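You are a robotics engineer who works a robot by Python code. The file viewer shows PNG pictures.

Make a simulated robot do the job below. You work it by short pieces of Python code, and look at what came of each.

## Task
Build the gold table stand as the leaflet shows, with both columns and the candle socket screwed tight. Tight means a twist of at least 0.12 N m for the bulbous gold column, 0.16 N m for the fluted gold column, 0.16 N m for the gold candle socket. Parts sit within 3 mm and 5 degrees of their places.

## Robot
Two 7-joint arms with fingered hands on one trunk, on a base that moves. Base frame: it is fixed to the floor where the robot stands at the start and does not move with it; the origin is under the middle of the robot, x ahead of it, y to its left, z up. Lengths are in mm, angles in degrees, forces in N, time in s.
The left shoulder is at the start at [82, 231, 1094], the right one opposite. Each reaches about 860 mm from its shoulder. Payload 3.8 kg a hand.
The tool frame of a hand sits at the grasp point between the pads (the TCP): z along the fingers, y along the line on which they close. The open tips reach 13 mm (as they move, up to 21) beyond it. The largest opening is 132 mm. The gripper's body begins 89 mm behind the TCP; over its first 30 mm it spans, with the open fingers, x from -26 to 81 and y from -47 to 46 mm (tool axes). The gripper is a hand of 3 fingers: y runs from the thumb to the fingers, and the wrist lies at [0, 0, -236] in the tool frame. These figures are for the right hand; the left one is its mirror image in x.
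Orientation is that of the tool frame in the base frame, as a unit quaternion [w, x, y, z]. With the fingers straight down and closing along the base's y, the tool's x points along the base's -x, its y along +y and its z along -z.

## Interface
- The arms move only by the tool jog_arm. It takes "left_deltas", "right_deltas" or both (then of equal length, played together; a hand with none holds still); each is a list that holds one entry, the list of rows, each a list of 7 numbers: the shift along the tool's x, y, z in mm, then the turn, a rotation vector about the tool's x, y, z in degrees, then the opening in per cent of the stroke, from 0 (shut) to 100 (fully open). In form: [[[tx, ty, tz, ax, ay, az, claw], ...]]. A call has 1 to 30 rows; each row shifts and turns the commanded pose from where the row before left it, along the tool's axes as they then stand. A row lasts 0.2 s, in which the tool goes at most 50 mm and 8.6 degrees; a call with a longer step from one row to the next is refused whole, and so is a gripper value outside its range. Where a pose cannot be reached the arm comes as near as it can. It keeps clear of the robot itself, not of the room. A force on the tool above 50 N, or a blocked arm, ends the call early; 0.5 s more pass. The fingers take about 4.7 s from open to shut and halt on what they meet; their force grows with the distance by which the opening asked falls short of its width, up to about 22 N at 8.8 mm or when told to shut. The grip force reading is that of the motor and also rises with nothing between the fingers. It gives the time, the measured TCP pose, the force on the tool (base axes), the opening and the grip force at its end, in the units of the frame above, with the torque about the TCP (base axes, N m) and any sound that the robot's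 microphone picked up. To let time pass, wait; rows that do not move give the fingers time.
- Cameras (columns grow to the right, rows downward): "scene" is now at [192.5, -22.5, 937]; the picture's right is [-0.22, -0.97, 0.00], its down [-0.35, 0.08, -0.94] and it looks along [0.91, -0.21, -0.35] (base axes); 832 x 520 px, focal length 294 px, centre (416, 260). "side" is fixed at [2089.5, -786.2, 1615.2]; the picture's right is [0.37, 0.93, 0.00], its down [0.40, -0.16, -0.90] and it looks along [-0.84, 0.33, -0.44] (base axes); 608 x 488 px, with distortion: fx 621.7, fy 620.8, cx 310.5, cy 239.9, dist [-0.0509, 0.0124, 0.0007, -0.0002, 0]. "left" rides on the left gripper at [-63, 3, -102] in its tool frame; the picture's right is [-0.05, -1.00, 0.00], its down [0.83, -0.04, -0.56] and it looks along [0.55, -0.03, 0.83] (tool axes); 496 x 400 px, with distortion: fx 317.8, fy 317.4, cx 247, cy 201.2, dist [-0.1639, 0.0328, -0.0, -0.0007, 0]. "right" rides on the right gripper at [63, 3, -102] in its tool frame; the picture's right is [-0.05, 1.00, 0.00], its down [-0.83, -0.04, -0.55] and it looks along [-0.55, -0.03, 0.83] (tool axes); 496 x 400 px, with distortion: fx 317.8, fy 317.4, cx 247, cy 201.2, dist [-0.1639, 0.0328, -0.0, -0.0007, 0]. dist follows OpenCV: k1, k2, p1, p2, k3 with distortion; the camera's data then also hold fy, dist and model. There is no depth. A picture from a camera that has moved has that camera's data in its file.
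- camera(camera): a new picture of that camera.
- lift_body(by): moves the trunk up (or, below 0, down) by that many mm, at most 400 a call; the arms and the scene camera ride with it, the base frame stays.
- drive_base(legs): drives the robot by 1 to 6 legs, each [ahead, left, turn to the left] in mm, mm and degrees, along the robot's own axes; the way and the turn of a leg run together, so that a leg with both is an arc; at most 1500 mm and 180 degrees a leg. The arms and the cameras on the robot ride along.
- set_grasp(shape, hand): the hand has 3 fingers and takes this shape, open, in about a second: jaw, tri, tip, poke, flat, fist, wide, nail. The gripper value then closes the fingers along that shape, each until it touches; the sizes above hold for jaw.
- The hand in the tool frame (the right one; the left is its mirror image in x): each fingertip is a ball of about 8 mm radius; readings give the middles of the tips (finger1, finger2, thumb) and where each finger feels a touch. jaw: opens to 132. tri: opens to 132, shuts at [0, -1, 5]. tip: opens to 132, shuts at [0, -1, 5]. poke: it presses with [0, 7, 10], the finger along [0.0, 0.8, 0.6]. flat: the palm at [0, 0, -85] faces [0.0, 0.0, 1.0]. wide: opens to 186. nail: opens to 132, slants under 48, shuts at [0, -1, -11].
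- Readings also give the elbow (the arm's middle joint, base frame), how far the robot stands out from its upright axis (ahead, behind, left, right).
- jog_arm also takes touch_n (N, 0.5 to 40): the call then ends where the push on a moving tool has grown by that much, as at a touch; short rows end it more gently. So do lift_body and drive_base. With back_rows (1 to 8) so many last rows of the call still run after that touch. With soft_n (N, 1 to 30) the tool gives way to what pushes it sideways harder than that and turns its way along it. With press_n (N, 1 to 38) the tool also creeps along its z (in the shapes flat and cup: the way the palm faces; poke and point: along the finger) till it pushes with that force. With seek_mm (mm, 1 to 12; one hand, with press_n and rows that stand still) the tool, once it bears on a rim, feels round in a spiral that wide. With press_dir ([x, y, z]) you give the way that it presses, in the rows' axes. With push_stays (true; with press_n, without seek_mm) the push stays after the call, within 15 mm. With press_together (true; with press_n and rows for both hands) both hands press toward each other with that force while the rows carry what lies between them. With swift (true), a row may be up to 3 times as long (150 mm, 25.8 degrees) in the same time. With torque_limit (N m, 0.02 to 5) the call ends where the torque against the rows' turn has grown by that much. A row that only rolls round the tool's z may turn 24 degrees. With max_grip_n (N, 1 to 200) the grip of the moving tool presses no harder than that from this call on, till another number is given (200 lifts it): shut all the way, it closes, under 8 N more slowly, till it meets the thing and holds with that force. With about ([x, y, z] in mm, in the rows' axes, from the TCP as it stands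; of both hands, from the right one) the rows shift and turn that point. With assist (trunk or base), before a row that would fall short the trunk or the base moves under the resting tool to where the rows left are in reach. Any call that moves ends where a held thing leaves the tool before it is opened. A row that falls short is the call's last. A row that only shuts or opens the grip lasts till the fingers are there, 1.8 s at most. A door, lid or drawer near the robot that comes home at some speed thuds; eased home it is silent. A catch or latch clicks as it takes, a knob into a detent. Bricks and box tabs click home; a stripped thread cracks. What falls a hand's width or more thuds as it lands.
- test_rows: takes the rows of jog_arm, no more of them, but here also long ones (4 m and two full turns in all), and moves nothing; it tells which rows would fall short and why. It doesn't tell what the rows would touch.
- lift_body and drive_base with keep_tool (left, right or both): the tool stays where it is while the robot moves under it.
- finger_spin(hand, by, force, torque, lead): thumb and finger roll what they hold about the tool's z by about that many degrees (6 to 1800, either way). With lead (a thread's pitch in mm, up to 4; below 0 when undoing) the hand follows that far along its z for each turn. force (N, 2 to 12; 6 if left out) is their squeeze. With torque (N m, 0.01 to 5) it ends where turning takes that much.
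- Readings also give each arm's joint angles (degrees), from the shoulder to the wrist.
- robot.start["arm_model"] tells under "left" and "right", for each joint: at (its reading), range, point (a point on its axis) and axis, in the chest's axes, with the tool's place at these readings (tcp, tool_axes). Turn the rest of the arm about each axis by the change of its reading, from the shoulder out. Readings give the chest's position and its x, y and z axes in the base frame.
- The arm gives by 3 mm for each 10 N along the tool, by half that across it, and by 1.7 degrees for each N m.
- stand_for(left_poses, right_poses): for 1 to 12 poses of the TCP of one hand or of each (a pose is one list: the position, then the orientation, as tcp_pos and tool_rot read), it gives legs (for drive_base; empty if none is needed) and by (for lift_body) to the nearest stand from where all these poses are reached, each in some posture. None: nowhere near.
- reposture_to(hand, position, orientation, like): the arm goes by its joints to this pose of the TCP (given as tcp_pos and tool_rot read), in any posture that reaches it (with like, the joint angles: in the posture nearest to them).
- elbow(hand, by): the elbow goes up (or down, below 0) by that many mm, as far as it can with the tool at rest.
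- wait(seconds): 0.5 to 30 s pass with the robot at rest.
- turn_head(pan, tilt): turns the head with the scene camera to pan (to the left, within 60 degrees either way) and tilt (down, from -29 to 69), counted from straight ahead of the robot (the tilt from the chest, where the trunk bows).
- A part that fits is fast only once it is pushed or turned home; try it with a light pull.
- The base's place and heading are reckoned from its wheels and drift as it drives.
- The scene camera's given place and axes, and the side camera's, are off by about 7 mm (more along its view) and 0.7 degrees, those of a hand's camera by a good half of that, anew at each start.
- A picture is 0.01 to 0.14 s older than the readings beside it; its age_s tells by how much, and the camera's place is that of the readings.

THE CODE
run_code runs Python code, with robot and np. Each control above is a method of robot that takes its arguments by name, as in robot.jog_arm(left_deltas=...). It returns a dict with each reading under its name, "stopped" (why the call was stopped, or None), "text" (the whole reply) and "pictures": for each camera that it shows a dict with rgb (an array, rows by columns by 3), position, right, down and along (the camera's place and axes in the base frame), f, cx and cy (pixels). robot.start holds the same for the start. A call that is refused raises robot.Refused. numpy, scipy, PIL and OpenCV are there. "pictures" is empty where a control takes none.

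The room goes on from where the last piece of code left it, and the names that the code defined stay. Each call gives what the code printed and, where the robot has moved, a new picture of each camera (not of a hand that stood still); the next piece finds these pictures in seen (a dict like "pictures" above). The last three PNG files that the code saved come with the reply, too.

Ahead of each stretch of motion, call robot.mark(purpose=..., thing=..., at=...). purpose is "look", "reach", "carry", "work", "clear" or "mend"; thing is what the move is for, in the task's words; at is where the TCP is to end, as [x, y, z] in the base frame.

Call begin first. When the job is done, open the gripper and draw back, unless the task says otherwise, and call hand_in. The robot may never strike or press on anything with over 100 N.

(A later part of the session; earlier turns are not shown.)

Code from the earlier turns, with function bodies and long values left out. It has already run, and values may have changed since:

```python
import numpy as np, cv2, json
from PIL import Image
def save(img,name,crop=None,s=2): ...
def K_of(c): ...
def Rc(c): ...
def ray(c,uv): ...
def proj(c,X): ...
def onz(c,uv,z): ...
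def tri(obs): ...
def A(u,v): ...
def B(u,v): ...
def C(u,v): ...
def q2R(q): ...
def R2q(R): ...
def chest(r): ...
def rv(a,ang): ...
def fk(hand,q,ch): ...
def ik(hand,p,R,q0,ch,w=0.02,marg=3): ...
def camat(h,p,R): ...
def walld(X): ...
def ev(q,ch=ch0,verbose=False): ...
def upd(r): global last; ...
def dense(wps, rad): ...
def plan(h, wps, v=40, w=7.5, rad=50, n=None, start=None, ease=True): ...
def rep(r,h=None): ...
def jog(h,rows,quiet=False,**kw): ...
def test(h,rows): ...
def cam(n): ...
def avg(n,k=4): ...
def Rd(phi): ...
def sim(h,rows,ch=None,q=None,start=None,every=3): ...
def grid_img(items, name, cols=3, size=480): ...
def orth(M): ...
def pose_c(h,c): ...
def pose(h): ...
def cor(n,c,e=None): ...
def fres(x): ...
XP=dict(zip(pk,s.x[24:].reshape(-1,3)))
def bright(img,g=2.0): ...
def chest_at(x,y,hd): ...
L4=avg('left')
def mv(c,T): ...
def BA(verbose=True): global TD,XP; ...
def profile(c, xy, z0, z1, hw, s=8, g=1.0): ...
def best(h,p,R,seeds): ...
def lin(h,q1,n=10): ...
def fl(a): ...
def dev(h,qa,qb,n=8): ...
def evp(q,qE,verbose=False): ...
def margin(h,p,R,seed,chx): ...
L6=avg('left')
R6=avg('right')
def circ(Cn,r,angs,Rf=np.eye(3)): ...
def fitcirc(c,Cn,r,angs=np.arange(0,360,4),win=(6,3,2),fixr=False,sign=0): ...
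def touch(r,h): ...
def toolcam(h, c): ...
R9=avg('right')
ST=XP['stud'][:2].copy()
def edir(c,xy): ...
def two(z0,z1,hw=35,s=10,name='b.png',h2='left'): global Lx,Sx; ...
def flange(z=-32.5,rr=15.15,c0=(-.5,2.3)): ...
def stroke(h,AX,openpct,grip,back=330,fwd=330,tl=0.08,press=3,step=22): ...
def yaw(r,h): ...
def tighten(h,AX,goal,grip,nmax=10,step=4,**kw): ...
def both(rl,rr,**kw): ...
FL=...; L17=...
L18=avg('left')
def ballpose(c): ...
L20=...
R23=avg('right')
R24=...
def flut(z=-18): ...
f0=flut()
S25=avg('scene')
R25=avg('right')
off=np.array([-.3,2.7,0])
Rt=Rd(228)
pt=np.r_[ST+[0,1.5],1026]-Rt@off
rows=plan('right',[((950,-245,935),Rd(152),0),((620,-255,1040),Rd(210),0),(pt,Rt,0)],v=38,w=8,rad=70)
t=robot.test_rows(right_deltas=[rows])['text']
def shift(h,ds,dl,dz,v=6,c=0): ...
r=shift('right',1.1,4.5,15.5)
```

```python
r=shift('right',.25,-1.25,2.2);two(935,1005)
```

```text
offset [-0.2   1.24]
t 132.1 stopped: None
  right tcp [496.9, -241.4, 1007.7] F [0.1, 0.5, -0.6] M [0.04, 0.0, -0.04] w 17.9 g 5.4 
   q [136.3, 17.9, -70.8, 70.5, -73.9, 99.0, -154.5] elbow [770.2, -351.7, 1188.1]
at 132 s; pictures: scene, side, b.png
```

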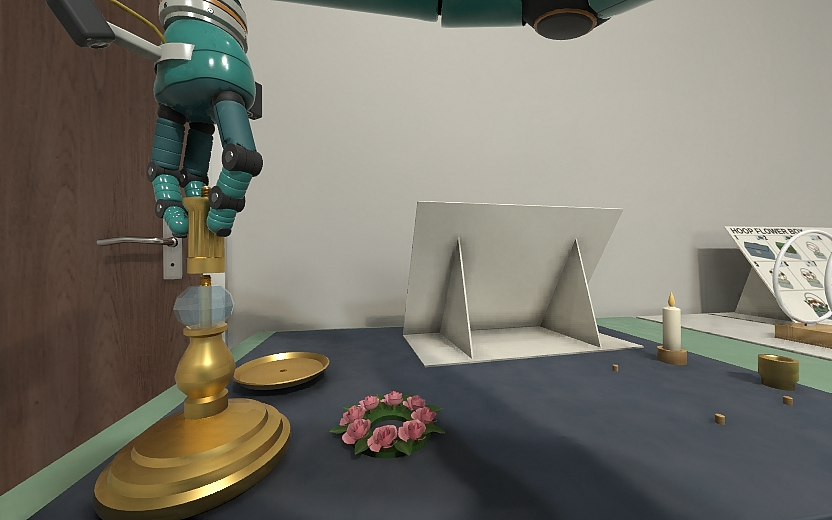

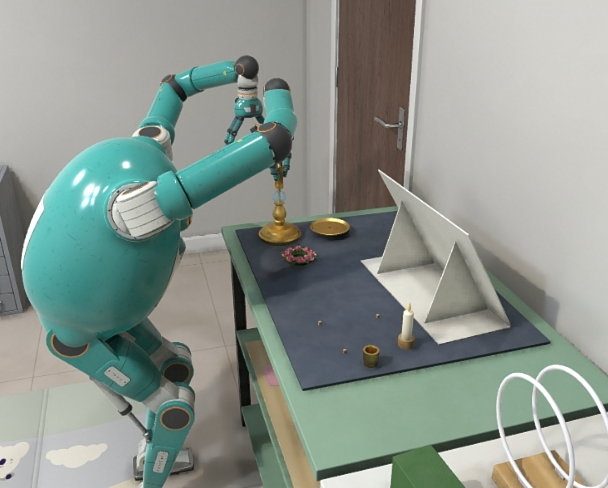

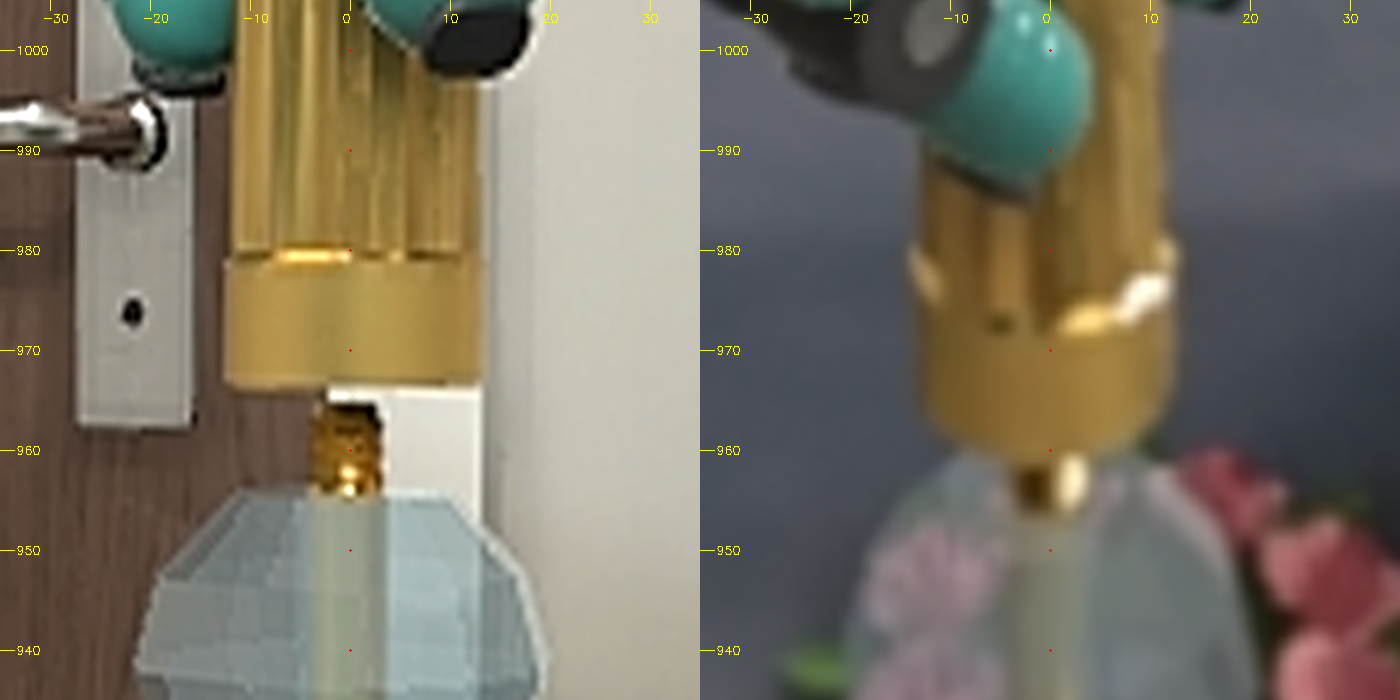

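```python
p,R=pose('right');e=edir(cor('scene',Sx),ST);d=R.T@np.array([-.5*e[0],-.5*e[1],-.8])
r=jog('right',[[*fl(d),0,0,0,0]]+[[0,0,1.1,0,0,0,0]]*7,touch_n=2.2);touch(r,'right');print(flut())
two(935,1045,s=9);SF0=Sx
```

```text
t 134.1 stopped: stopped in row 8 (right hand): the force on the tool changed by as much as was asked; the commanded pose now lies on the row's line, as far along as the tool got
  right tcp [498.9, -241.3, 1002.9] F [0.9, -1.0, -1.2] M [-0.02, -0.02, -0.01] w 17.5 g 4.7 
   q [135.8, 17.8, -71.0, 70.9, -74.2, 98.5, -154.3] elbow [770.2, -351.3, 1187.5]
{'right_gripper_width': 17.5, 'right_grip_force': 4.7, 'right_shape': 'jaw', 'right_fingertips': [[12.3, 16.8, 4.8], [-11.7, 17.3, 5.1], [0.4, -16.9, 4.2]], 'right_touch': [[8.4, 12.2, 5.7], [-7.2, 12.7, 5.5], [-1.6, -10.5, 3.8]], "right joints allow a turn about the tool's z of": [350.0, -20.0]} {'stopped in row 8 (right hand)': "the force on the tool changed by as much as was asked; the commanded pose now lies on the row's line, as far along as the tool got"}
(array([ -0.57,   2.34, -18.  ]), np.float64(16.14), 0.13)
at 134 s; pictures: scene, right, side, b.png
```

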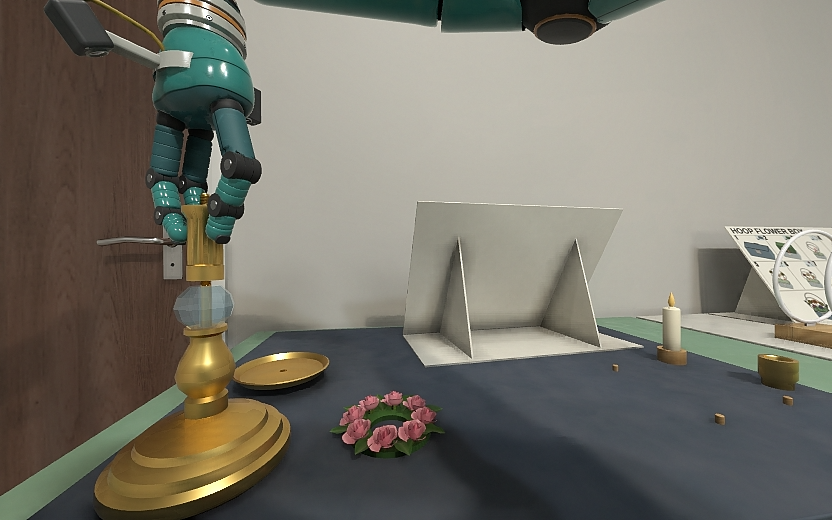

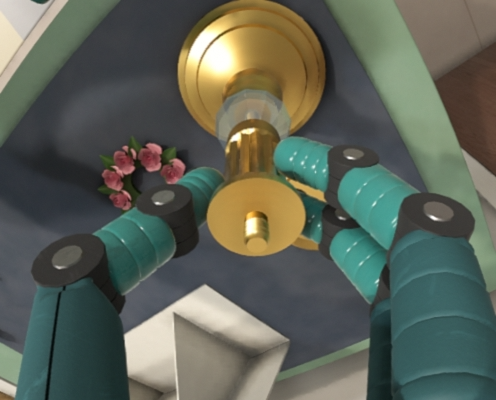

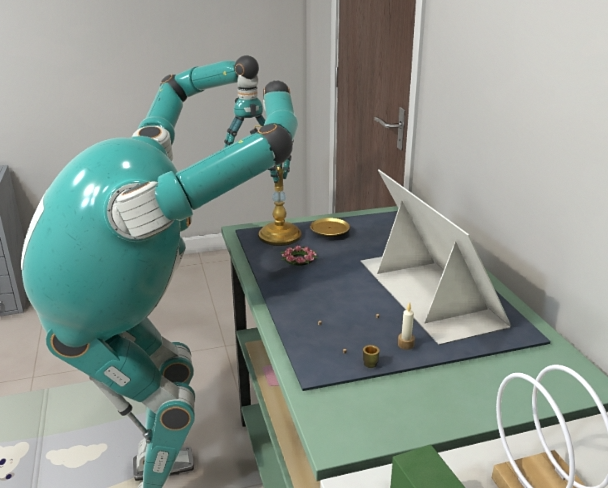

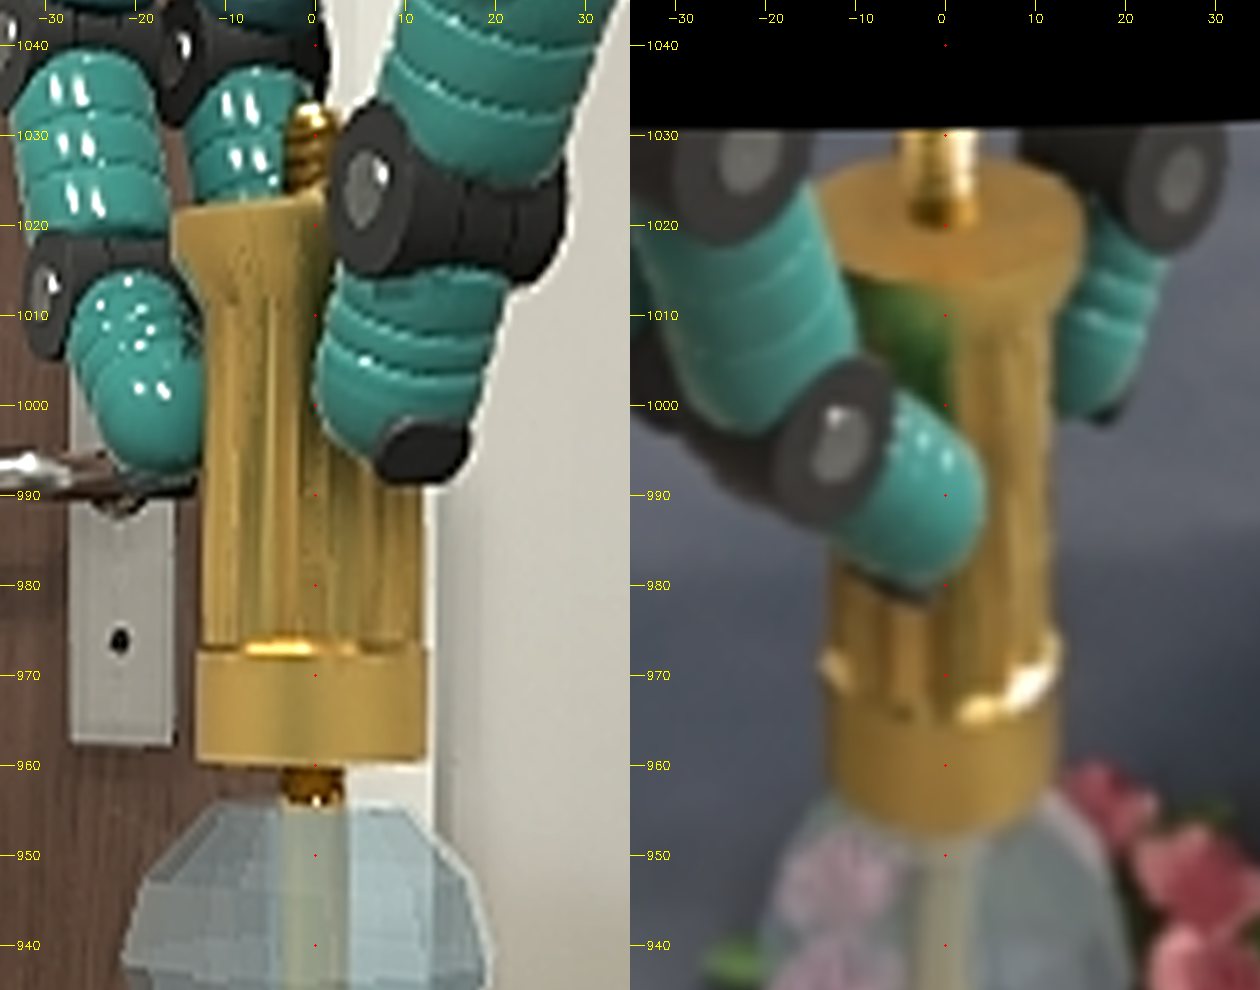

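```python
robot.mark(purpose="work",thing="fluted gold column",at=fl([*ST,998]))
AX=[-.3,2.5,0]
r=jog('right',[[0,0,0,0,0,a,0] for a in [10]+[22]*14+[10]],about=AX,press_n=2.5,torque_limit=0.12,max_grip_n=7);touch(r,'right');print(flut())
two(935,1045,s=9);SF1=Sx
```

```text
t 138.1 stopped: None
  right tcp [497.5, -241.9, 1001.5] F [1.0, 0.1, 0.5] M [-0.03, -0.01, 0.04] w 17.6 g 7.5 
   q [157.3, 18.5, -106.1, 71.1, -41.2, 77.1, 160.5] elbow [746.0, -405.2, 1281.1]
{'right_gripper_width': 17.6, 'right_grip_force': 7.5, 'right_shape': 'jaw', 'right_fingertips': [[12.3, 16.8, 4.8], [-11.7, 17.3, 5.1], [0.4, -16.9, 4.2]], 'right_touch': [[7.4, 11.7, 4.8], [-7.8, 12.4, 5.3], [0.3, -9.7, 3.6]], "right joints allow a turn about the tool's z of": [20.0, -340.0]} {}
(array([ -0.89,   2.47, -18.  ]), np.float64(16.26), 0.21)
at 138 s; pictures: scene, right, side, b.png
```

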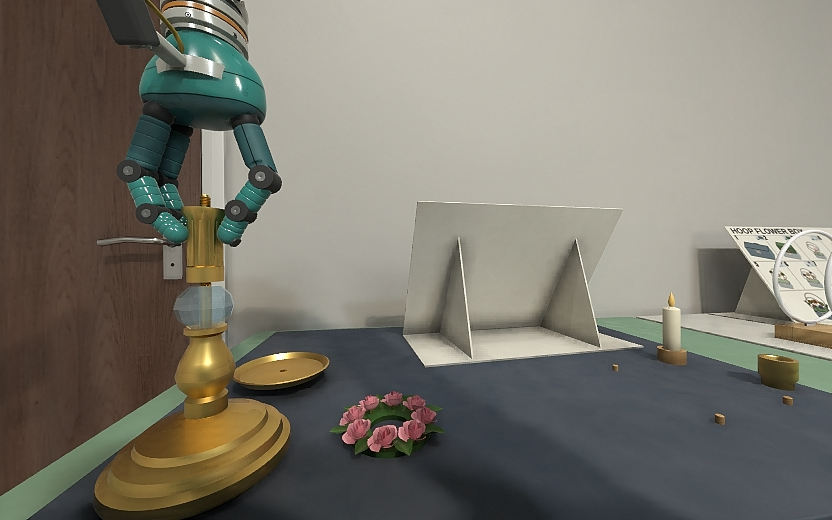

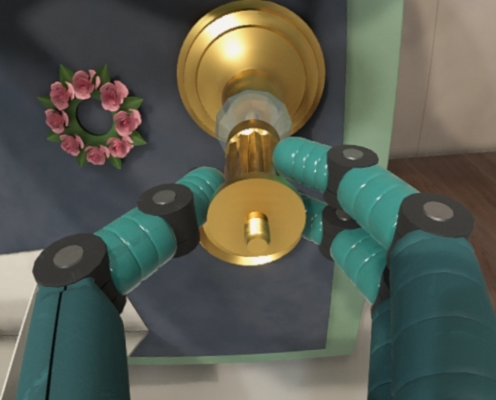

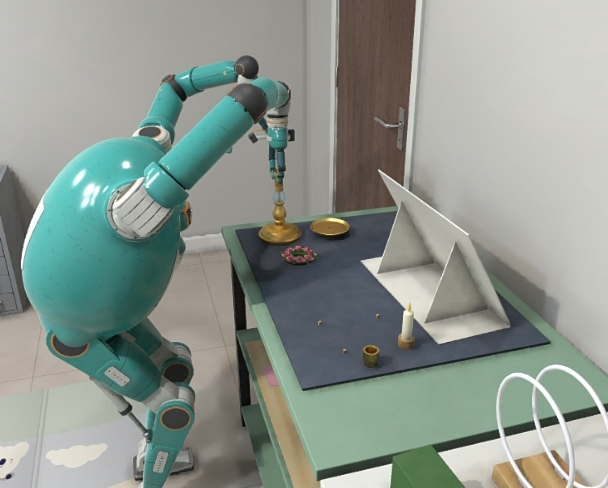

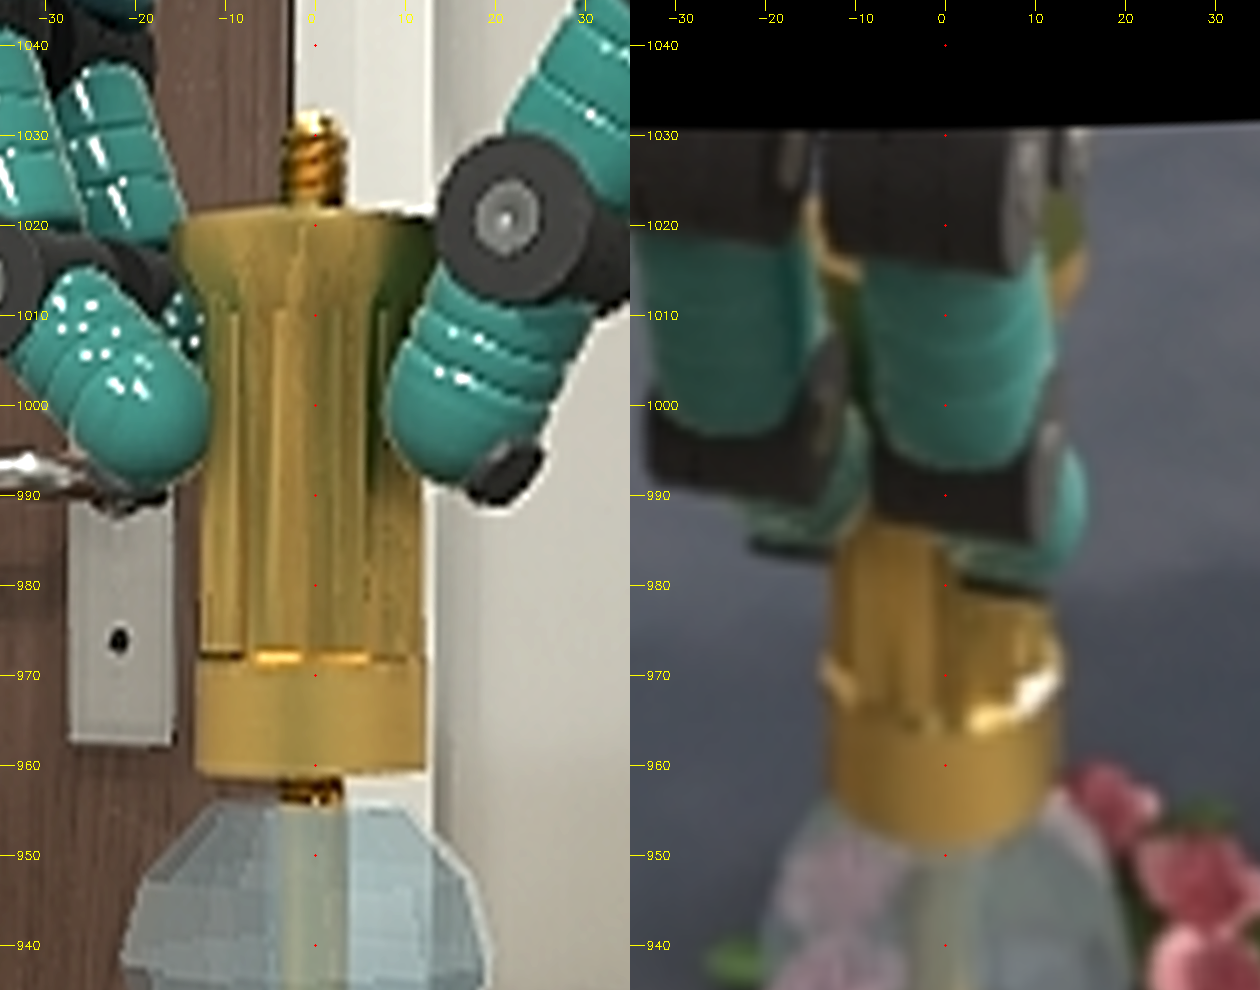

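```python
SFs=[SF0,SF1]
for i in range(3):
    r=stroke('right',AX,24,7,back=325,fwd=326,tl=0.09,press=2.5,step=22 if i<2 else 16)
    SFs.append(avg('scene'));f=flut();print(f)
    if r['stopped'] or np.linalg.norm(f[0][:2]-[-.6,2.5])>2.5: break
Image.fromarray(np.hstack([profile(cor('scene',x),ST,940,1040,17,s=9,g=1.2) for x in SFs])).save('b.png')
```

```text
regrip 18.3 7.0 [[8.1, 12.2, 5.5], [-7.0, 12.3, 5.1], [0.3, -11.5, 3.4]]
t 147.6 stopped: None
  right tcp [497.9, -240.7, 998.6] F [0.2, -0.7, 3.0] M [0.03, 0.0, 0.01] w 17.5 g 7.2 
   q [152.4, 19.6, -98.3, 71.4, -49.5, 80.9, 166.2] elbow [760.7, -387.6, 1263.6]
turned 326.2
{'right_gripper_width': 17.5, 'right_grip_force': 7.2, 'right_shape': 'jaw', 'right_fingertips': [[11.9, 16.7, 4.6], [-12.3, 17.0, 4.5], [-0.4, -16.3, 3.4]], 'right_touch': [[7.9, 12.0, 5.1], [-7.9, 11.3, 5.1], [-0.8, -10.0, 5.2]], "right joints allow a turn about the tool's z of": [20.0, -340.0]} {}
(array([ -2.38,   2.4 , -18.  ]), np.float64(16.62), 0.19)
regrip 16.2 8.0 [[8.7, 10.6, 6.2], [-7.7, 12.1, 4.7], [-0.7, -10.6, 3.8]]
t 157.3 stopped: None
  right tcp [496.9, -240.8, 995.8] F [0.4, -0.5, 1.0] M [0.0, 0.01, 0.01] w 15.7 g 7.5 
   q [146.9, 19.8, -90.3, 71.2, -57.3, 85.5, 170.2] elbow [765.1, -374.9, 1241.4]
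turned 325.8
{'right_gripper_width': 15.7, 'right_grip_force': 7.5, 'right_shape': 'jaw', 'right_fingertips': [[11.5, 16.4, 5.9], [-11.3, 16.9, 4.6], [-0.3, -17.1, 3.5]], 'right_touch': [[7.4, 12.0, 6.3], [-8.2, 11.9, 5.0], [-0.7, -9.8, 4.5]], "right joints allow a turn about the tool's z of": [20.0, -350.0]} {}
(array([ -2.79,   2.28, -18.  ]), np.float64(16.78), 0.18)
regrip 17.0 7.2 [[8.0, 11.0, 4.7], [-7.9, 12.7, 5.4], [0.5, -9.6, 4.0]]
t 167.7 stopped: None
  right tcp [498.2, -240.9, 994.4] F [0.3, 0.1, 2.2] M [-0.01, 0.03, 0.01] w 17.3 g 7.1 
   q [149.0, 19.9, -93.9, 72.0, -54.4, 82.8, 170.3] elbow [764.4, -377.2, 1251.1]
turned 326.3
{'right_gripper_width': 17.3, 'right_grip_force': 7.1, 'right_shape': 'jaw', 'right_fingertips': [[11.5, 17.2, 4.6], [-12.1, 17.7, 4.7], [0.0, -17.1, 4.2]], 'right_touch': [[8.5, 11.8, 5.6], [-8.5, 12.2, 5.6], [-0.3, -10.2, 3.9]], "right joints allow a turn about the tool's z of": [20.0, -350.0]} {}
(array([ -4.08,   2.73, -18.  ]), np.float64(17.11), 0.22)
at 168 s; pictures: scene, right, side, b.png
```

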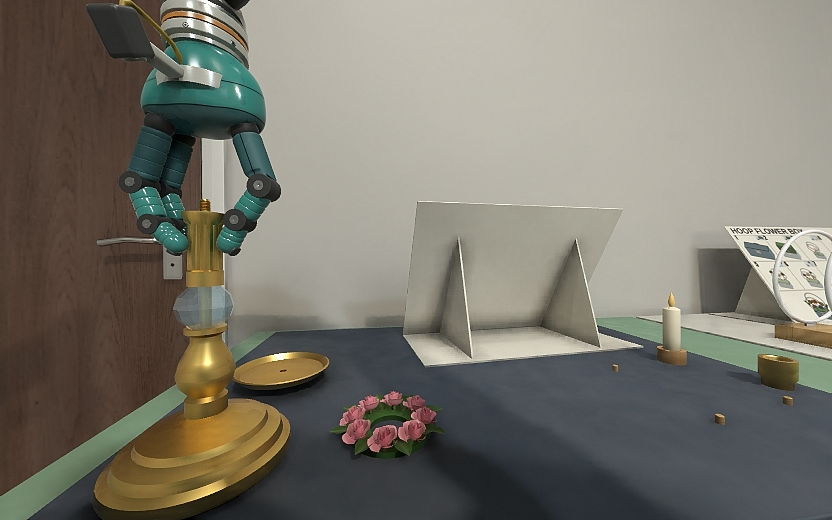

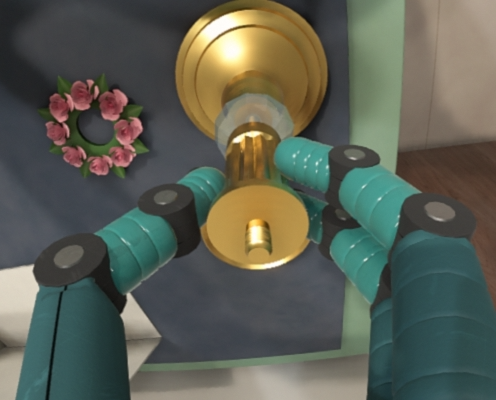

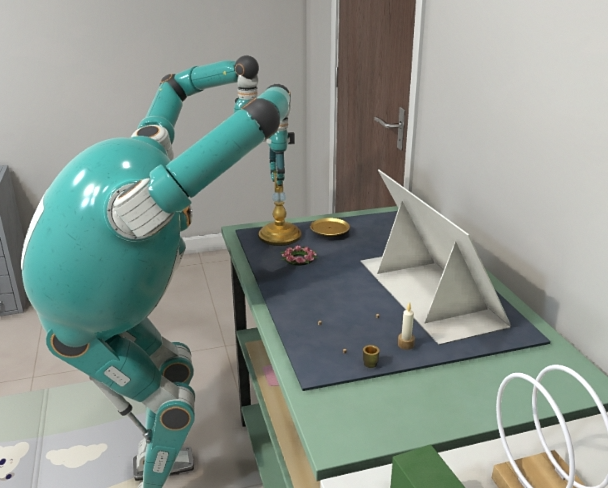

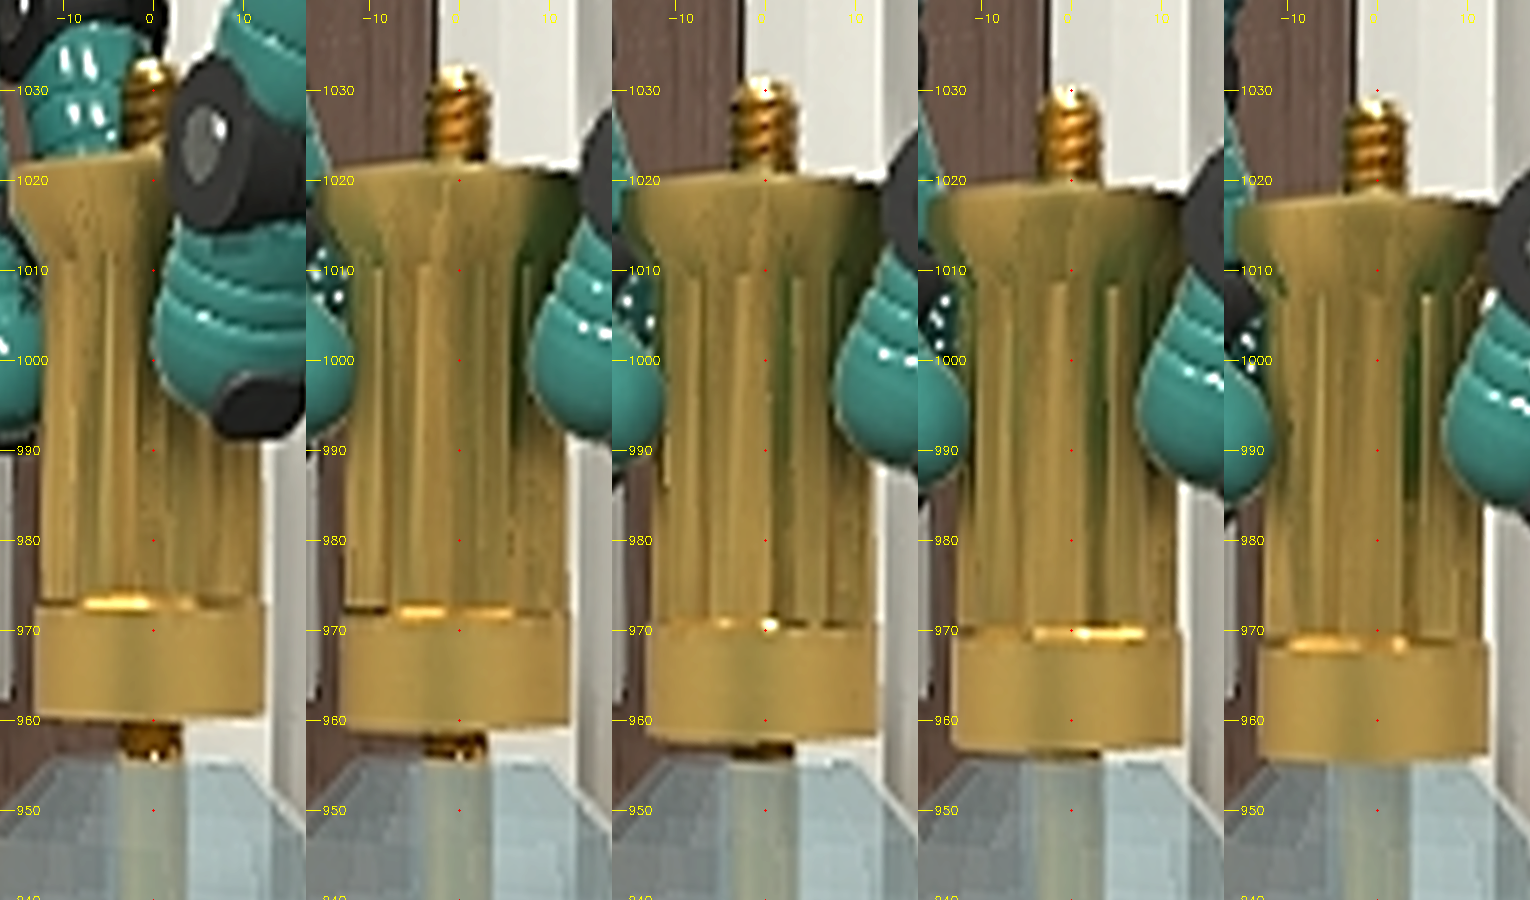

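```python
r=stroke('right',AX,24,7.9,back=225,fwd=105,tl=0.09,press=2.5,step=15)
if not r['stopped']:
    r=tighten('right',AX,0.09,11,nmax=8,step=8,press_n=3)
r=tighten('right',AX,0.205,12,nmax=6,step=4,press_n=3.5);touch(r,'right')
SFs.append(avg('scene'))
Image.fromarray(np.hstack([profile(cor('scene',x),ST,905,1040,24,s=8,g=1.2) for x in SFs[-2:]])).save('b.png')
```

```text
regrip 17.9 6.0 [[7.5, 11.9, 5.0], [-8.7, 12.9, 4.8], [-0.6, -9.9, 4.1]]
t 174.4 stopped: None
  right tcp [495.5, -237.8, 992.8] F [3.1, -1.4, 1.8] M [-0.03, -0.04, 0.05] w 17.6 g 7.9 
   q [137.9, 18.1, -76.5, 70.3, -70.2, 94.1, 55.4] elbow [771.1, -352.4, 1196.3]
turned 105.5
{'right_gripper_width': 17.6, 'right_grip_force': 7.9, 'right_shape': 'jaw', 'right_fingertips': [[12.6, 16.6, 4.9], [-12.3, 18.0, 4.4], [0.0, -17.3, 3.8]], 'right_touch': [[6.9, 12.3, 5.1], [-7.8, 13.4, 5.0], [-1.4, -9.5, 3.2]], "right joints allow a turn about the tool's z of": [140.0, -230.0]} {}
0 175.2 yaw 9.2 z 992.4 F [3.1, -0.6, 2.6] M [-0.01, -0.03, 0.05] w 18.3 g 10.9 None []
1 176.0 yaw 1.1 z 992.4 F [3.4, -1.0, 1.9] M [0.01, 0.01, 0.05] w 18.3 g 10.7 None []
2 176.8 yaw -6.8 z 992.0 F [3.8, -1.8, 3.0] M [-0.01, 0.0, 0.01] w 18.2 g 11.4 None []
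3 177.6 yaw -14.7 z 992.0 F [4.0, -0.6, 3.0] M [0.01, -0.03, 0.04] w 18.2 g 10.9 None []
4 178.3 yaw -22.7 z 992.0 F [4.0, 0.2, 3.3] M [0.02, 0.01, 0.06] w 18.2 g 10.6 None []
5 179.1 yaw -30.5 z 992.3 F [3.9, -1.8, 2.9] M [0.02, 0.0, 0.04] w 18.2 g 11.0 None []
6 179.8 yaw -38.5 z 992.2 F [1.7, -1.0, 2.7] M [0.02, -0.04, 0.06] w 18.2 g 10.8 None []
7 180.7 yaw -46.5 z 992.1 F [3.7, -2.1, 3.9] M [0.02, 0.01, 0.11] w 18.2 g 11.3 None []
0 181.5 yaw -50.7 z 991.6 F [1.3, -2.6, 3.1] M [-0.03, 0.02, 0.12] w 18.8 g 11.9 None []
1 182.2 yaw -54.5 z 991.4 F [0.6, -2.1, 3.4] M [-0.04, 0.0, 0.17] w 18.4 g 11.9 None []
2 182.9 yaw -58.2 z 991.3 F [0.0, -0.9, 4.2] M [-0.01, -0.01, 0.16] w 18.9 g 11.7 None []
3 183.6 yaw -62.4 z 991.4 F [1.8, -2.0, 2.0] M [0.01, 0.02, 0.18] w 18.9 g 12.6 None []
4 184.4 yaw -66.3 z 992.7 F [1.5, -3.1, 2.1] M [-0.08, 0.0, 0.17] w 18.9 g 11.6 None []
5 185.1 yaw -70.4 z 992.6 F [1.7, -2.8, 2.0] M [-0.01, 0.0, 0.16] w 18.9 g 12.0 None []
{'right_gripper_width': 18.9, 'right_grip_force': 12.0, 'right_shape': 'jaw', 'right_fingertips': [[11.8, 15.6, 4.5], [-11.9, 17.0, 4.8], [0.0, -16.6, 3.5]], 'right_touch': [[7.2, 11.1, 3.9], [-8.7, 13.3, 5.2], [0.8, -9.7, 4.5]], "right joints allow a turn about the tool's z of": [50.0, -310.0]} {}
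at 185 s; pictures: scene, right, side, b.png
```

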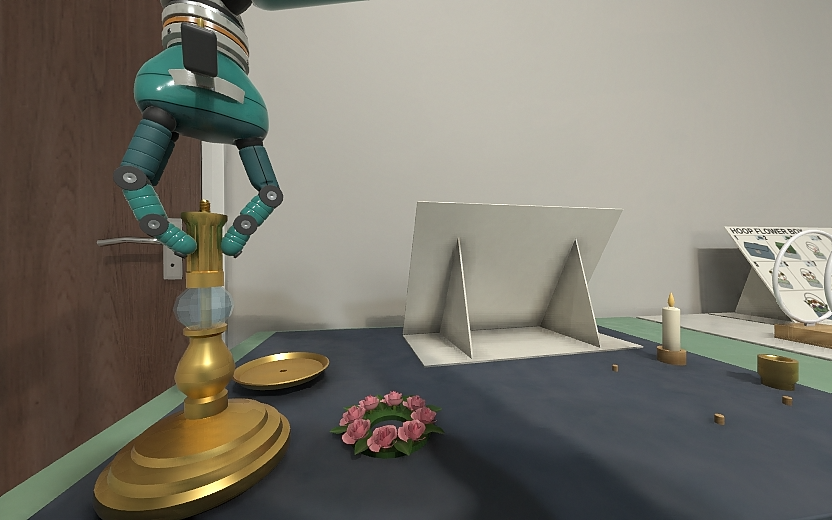

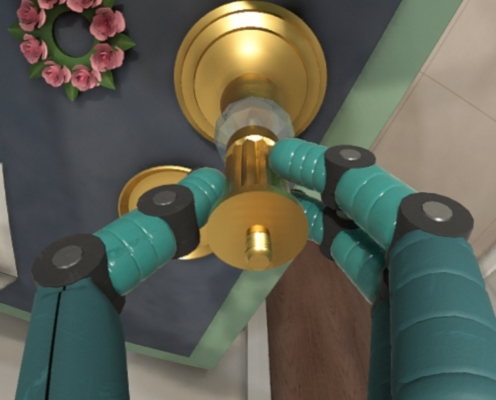

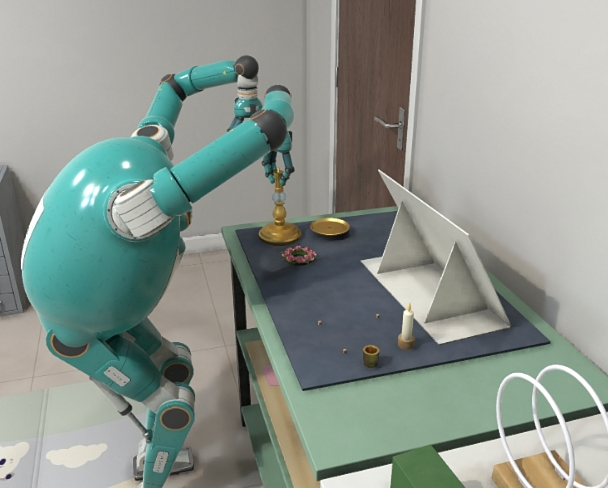

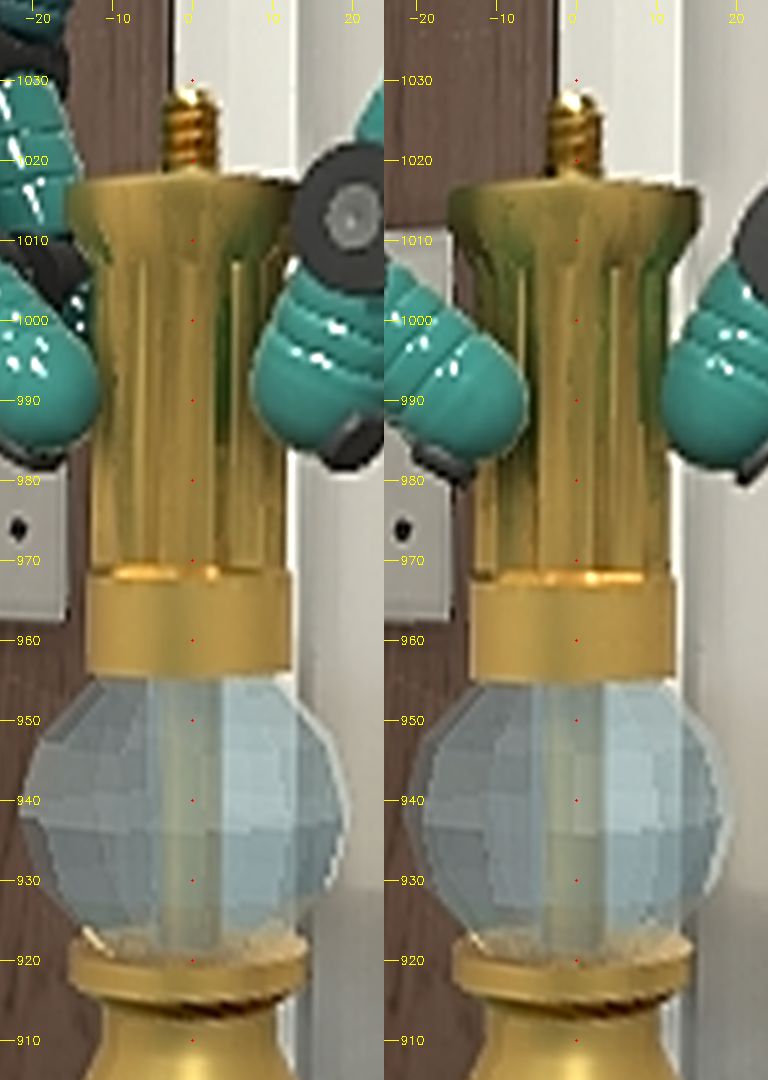

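```python
Ra=avg('right');Sa=avg('scene')
r=jog('right',[[0,0,0,0,0,0,0]],max_grip_n=17);touch(r,'right')
r=tighten('right',AX,0.215,17,nmax=4,step=4);touch(r,'right')
Rb_=avg('right');Sb=avg('scene')
Image.fromarray(np.hstack([profile(cor('scene',x),ST,905,1040,24,s=8,g=1.2) for x in (Sa,Sb)])).save('b.png')
grid_img([(x['rgb'],(254,160),45,'',[]) for x in (Ra,Rb_)],'a.png',2,600)
```

```text
t 185.6 stopped: None
  right tcp [497.8, -241.2, 992.6] F [2.6, -3.5, 3.3] M [0.0, -0.02, 0.19] w 18.6 g 17.2 
   q [143.1, 19.6, -85.2, 71.6, -62.4, 88.2, 140.8] elbow [770.8, -362.3, 1224.1]
{'right_mean force': [2.13, -2.81, 3.01], 'right_gripper_width': 18.6, 'right_grip_force': 17.2, 'right_shape': 'jaw', 'right_fingertips': [[11.8, 15.6, 4.5], [-11.9, 17.0, 4.8], [0.0, -16.6, 3.5]], 'right_touch': [[8.3, 10.6, 4.1], [-8.7, 12.2, 5.2], [0.4, -10.3, 4.0]], "right joints allow a turn about the tool's z of": [50.0, -310.0]} {}
0 186.3 yaw -74.3 z 992.5 F [0.6, -2.5, 3.1] M [-0.04, 0.01, 0.19] w 18.7 g 16.8 None []
1 186.9 yaw -78.1 z 992.3 F [1.2, -3.4, 3.0] M [-0.04, -0.02, 0.22] w 18.7 g 16.9 None []
{'right_gripper_width': 18.7, 'right_grip_force': 16.9, 'right_shape': 'jaw', 'right_fingertips': [[11.8, 15.6, 4.5], [-11.9, 17.0, 4.8], [0.0, -16.6, 3.5]], 'right_touch': [[7.8, 10.6, 3.6], [-8.5, 11.4, 4.9], [0.5, -10.2, 3.7]], "right joints allow a turn about the tool's z of": [40.0, -320.0]} {}
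at 187 s; pictures: scene, right, side, b.png, a.png
```

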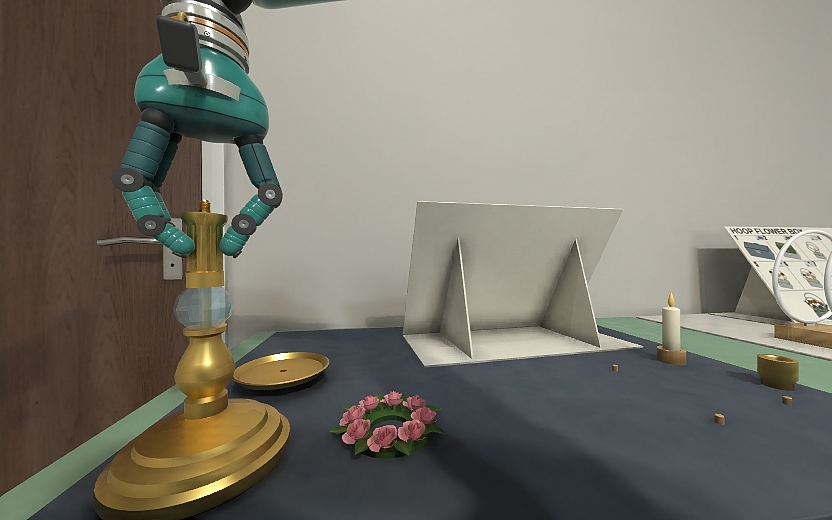

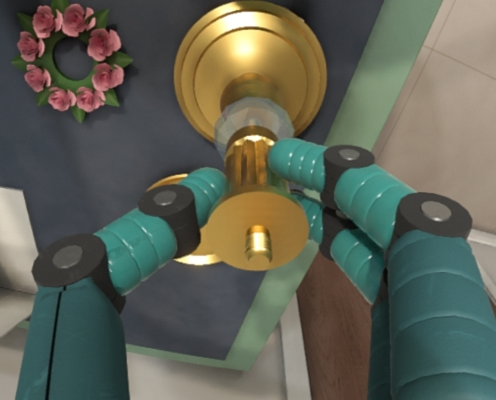

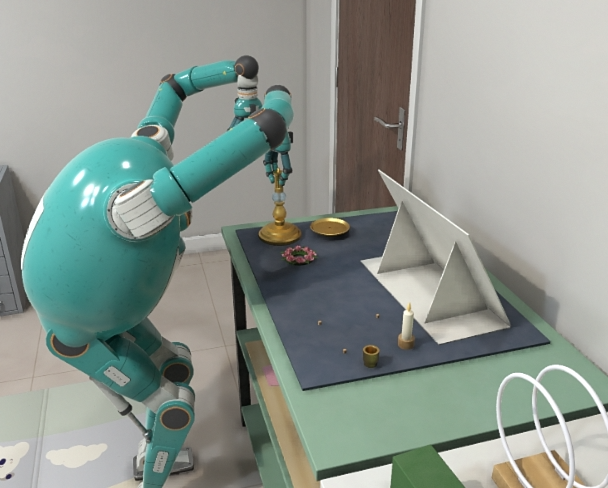

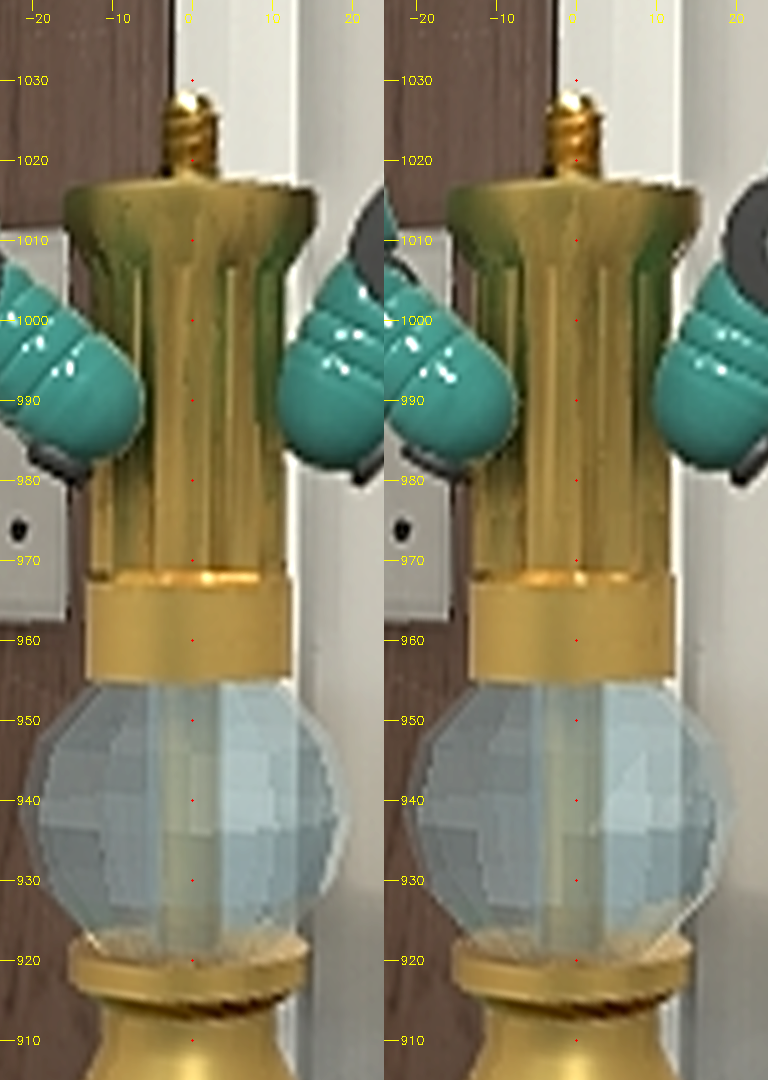

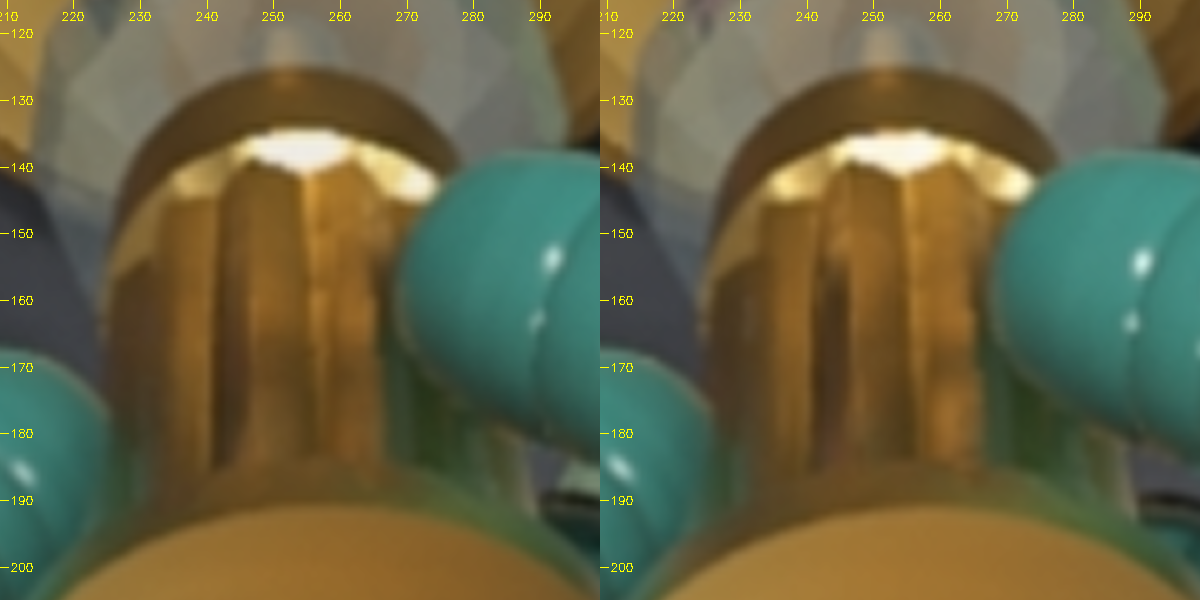

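```python
ms=[]
for i in range(2):
    r=upd(robot.wait(seconds=0.5));ms.append(r['right_moment'][2])
print(ms);print(r['text'])
```

```text
[0.2, 0.25]
clock: 187.9
left_tcp_pos: [289.6, -261.0, 1039.0]
left_tool_rot: [-0.003, 0.999, 0.048, -0.002]
left_wrist_force: [-0.2, -0.2, 0.5]
left_mean force: [-0.18, -0.24, 0.36]
left_moment: [-0.02, 0.02, -0.01]
left_gripper_width: 131.9
left_grip_force: 0.0
left_shape: jaw
left_fingertips: [[-12.1, 73.4, 5.5], [11.7, 74.3, 6.0], [-0.3, -75.7, 5.1]]
left_joint angles: [123.5, 106.7, -68.0, 119.2, -62.6, 105.1, 61.4]
left_elbow: [71.3, -442.5, 1183.6]
right_tcp_pos: [497.6, -241.3, 992.3]
right_tool_rot: [0.003, 0.776, -0.63, -0.002]
right_wrist_force: [2.4, -3.1, 2.4]
right_mean force: [1.87, -2.8, 2.54]
right_moment: [-0.04, 0.0, 0.25]
right_gripper_width: 18.7
right_grip_force: 17.0
right_shape: jaw
right_fingertips: [[11.8, 15.6, 4.5], [-11.9, 17.0, 4.8], [0.0, -16.6, 3.5]]
right_touch: [[7.8, 11.4, 3.5], [-8.0, 11.1, 5.8], [-0.4, -10.1, 4.2]]
right_joint angles: [143.8, 19.8, -86.1, 71.9, -61.7, 87.4, 148.5]
right_elbow: [768.6, -365.8, 1226.4]
trunk travel left (down, up): [-375.0, 106.0]
robot x, y, heading: [562.4, -701.1, 79.2]
stands out: [479.0, 280.0, 607.0, 305.0]
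chest position: [572.7, -658.2, 1074.6]
chest axes: [[0.1666, 0.8777, -0.4493], [-0.9824, 0.1866, 0.0003], [0.0841, 0.4414, 0.8934]]
head pan, tilt: [-4.0, 0.1]
at 188 s; pictures: scene, side
```

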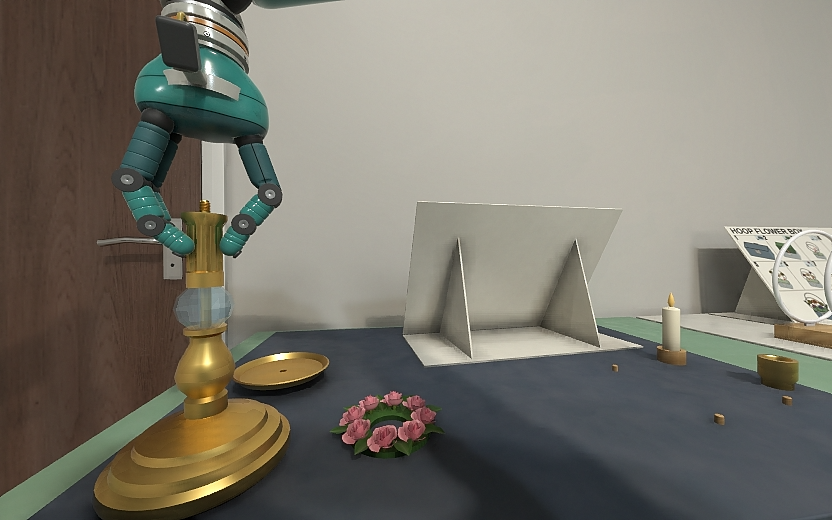

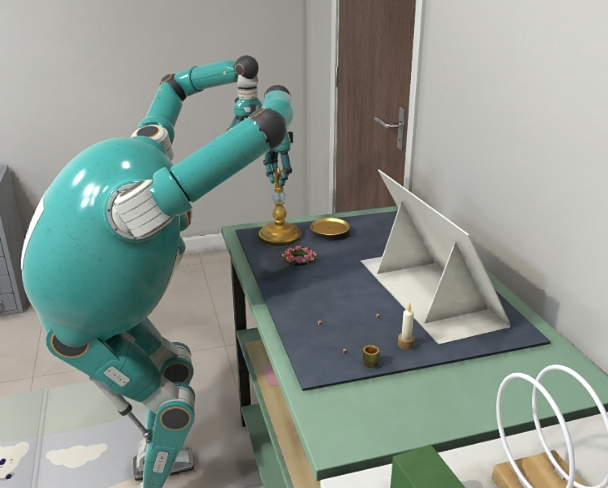

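```python
DS=XP['dishhole'].copy()
for z in (831,833,835):
    print(z,[(k,)+tuple(np.round(np.r_[f[0][:2]-DS[:2],f[1]],1)) for k,c in [('L4',L4),('L17',L17),('L18',L18),('L20',L20),('L6',L6)] for f in [fitcirc(cor('left',c),[*DS[:2],z],59.5,win=(6,3,2),sign=-1)]])
so=[]
for k,c,sg in [('R6',R6,-1),('R9',R9,-1),('R23',R23,0),('R24',R24,0),('R25',R25,0)]:
    cc_=cor('right',c);f=fitcirc(cc_,[1151.8,-273,845.5],17,win=(3,2),sign=sg);print(k,f[:3]);so.append((cc_,proj(cc_,f[0])[0]))
SO,e=tri(so);print(SO,e)
p,R=pose('right')
robot.mark(purpose="clear",thing="fluted gold column",at=fl([p[0],p[1],1070]))
r=jog('right',[[0,0,0,0,0,0,34]],quiet=True,max_grip_n=5);print(r['right_gripper_width'],r.get('right_touch'))
p,R=pose('right')
rr=plan('right',[((p[0],p[1],1085),R,36),((800,-290,1020),Rd(-10),36),((SO[0]-25,SO[1]-12,950),Rd(80),36)],v=42,w=8.3,rad=35)
Rdh=Rd(-15)
rl=plan('left',[((370,-110,1020),Rd(-5),100),((DS[0]-15,DS[1]+8,935),Rdh,100),((DS[0],DS[1],885),Rdh,100)],n=len(rr)-7,rad=70)
rl=[[0,0,0,0,0,0,100]]*7+rl
t=robot.test_rows(left_deltas=[rl],right_deltas=[rr])['text'];print(len(rr),t);sim('left',rl[7:])
```

```text
831 [('L4', np.float64(-0.3), np.float64(-0.2), np.float64(60.1)), ('L17', np.float64(-0.0), np.float64(-2.7), np.float64(60.7)), ('L18', np.float64(0.5), np.float64(-4.2), np.float64(61.3)), ('L20', np.float64(0.6), np.float64(1.6), np.float64(60.4)), ('L6', np.float64(3.6), np.float64(-0.7), np.float64(60.6))]
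833 [('L4', np.float64(-0.7), np.float64(-0.8), np.float64(59.7)), ('L17', np.float64(-0.9), np.float64(-0.5), np.float64(59.9)), ('L18', np.float64(-0.7), np.float64(-1.0), np.float64(60.2)), ('L20', np.float64(-0.1), np.float64(0.5), np.float64(60.0)), ('L6', np.float64(0.9), np.float64(-0.5), np.float64(60.1))]
835 [('L4', np.float64(-1.1), np.float64(-1.4), np.float64(59.2)), ('L17', np.float64(-1.8), np.float64(1.6), np.float64(59.1)), ('L18', np.float64(-1.9), np.float64(2.2), np.float64(59.0)), ('L20', np.float64(-0.8), np.float64(-0.7), np.float64(59.6)), ('L6', np.float64(-1.7), np.float64(-0.3), np.float64(59.6))]
R6 (array([1151.98, -273.65,  845.5 ]), np.float64(17.14534799163824), 0.11575153420835183)
R9 (array([1150.96, -274.17,  845.5 ]), np.float64(17.12491733004017), 0.16326890779663736)
R23 (array([1151.05, -273.  ,  845.5 ]), np.float64(14.791957041167784), 0.44042998697376934)
R24 (array([1152.98, -273.04,  845.5 ]), np.float64(16.895509532120027), 0.23785196588888258)
R25 (array([1152.19, -272.84,  845.5 ]), np.float64(14.963949507678077), 0.66654525196488)
[1151.8 -273.3  845.4] [0.3, 1.2, 0.5, 1.0, 0.6]
44.8 None
23 every row is in reach
left fingertips at the last pose, as now bent (base frame): [[498.0, -160.0, 878.0], [522.0, -166.0, 878.0], [549.0, -18.0, 879.0]]
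right fingertips at the last pose, as now bent (base frame): [[1159.0, -283.0, 946.0], [1155.0, -307.0, 946.0], [1097.0, -284.0, 946.0]]
0 [ 297. -250. 1037.] [123. 105. -68. 117. -63. 105.  61.] elb [  76. -431. 1184.] 0.0
3 [ 332. -182. 1029.] [122.  92. -70. 105. -69. 104.  55.] elb [ 115. -371. 1182.] 0.0
6 [ 376. -123. 1013.] [122.  79. -72.  91. -74. 103.  48.] elb [ 164. -321. 1176.] 0.0
9 [439. -98. 980.] [120.  69. -74.  85. -77.  99.  46.] elb [ 213. -286. 1162.] 0.0
12 [504. -87. 941.] [119.  58. -75.  80. -80.  95.  44.] elb [ 264. -262. 1145.] 0.0
15 [531. -92. 885.] [115.  54. -77.  81. -83.  90.  48.] elb [ 280. -254. 1119.] 0.0
at 190 s; pictures: scene, right, side
```

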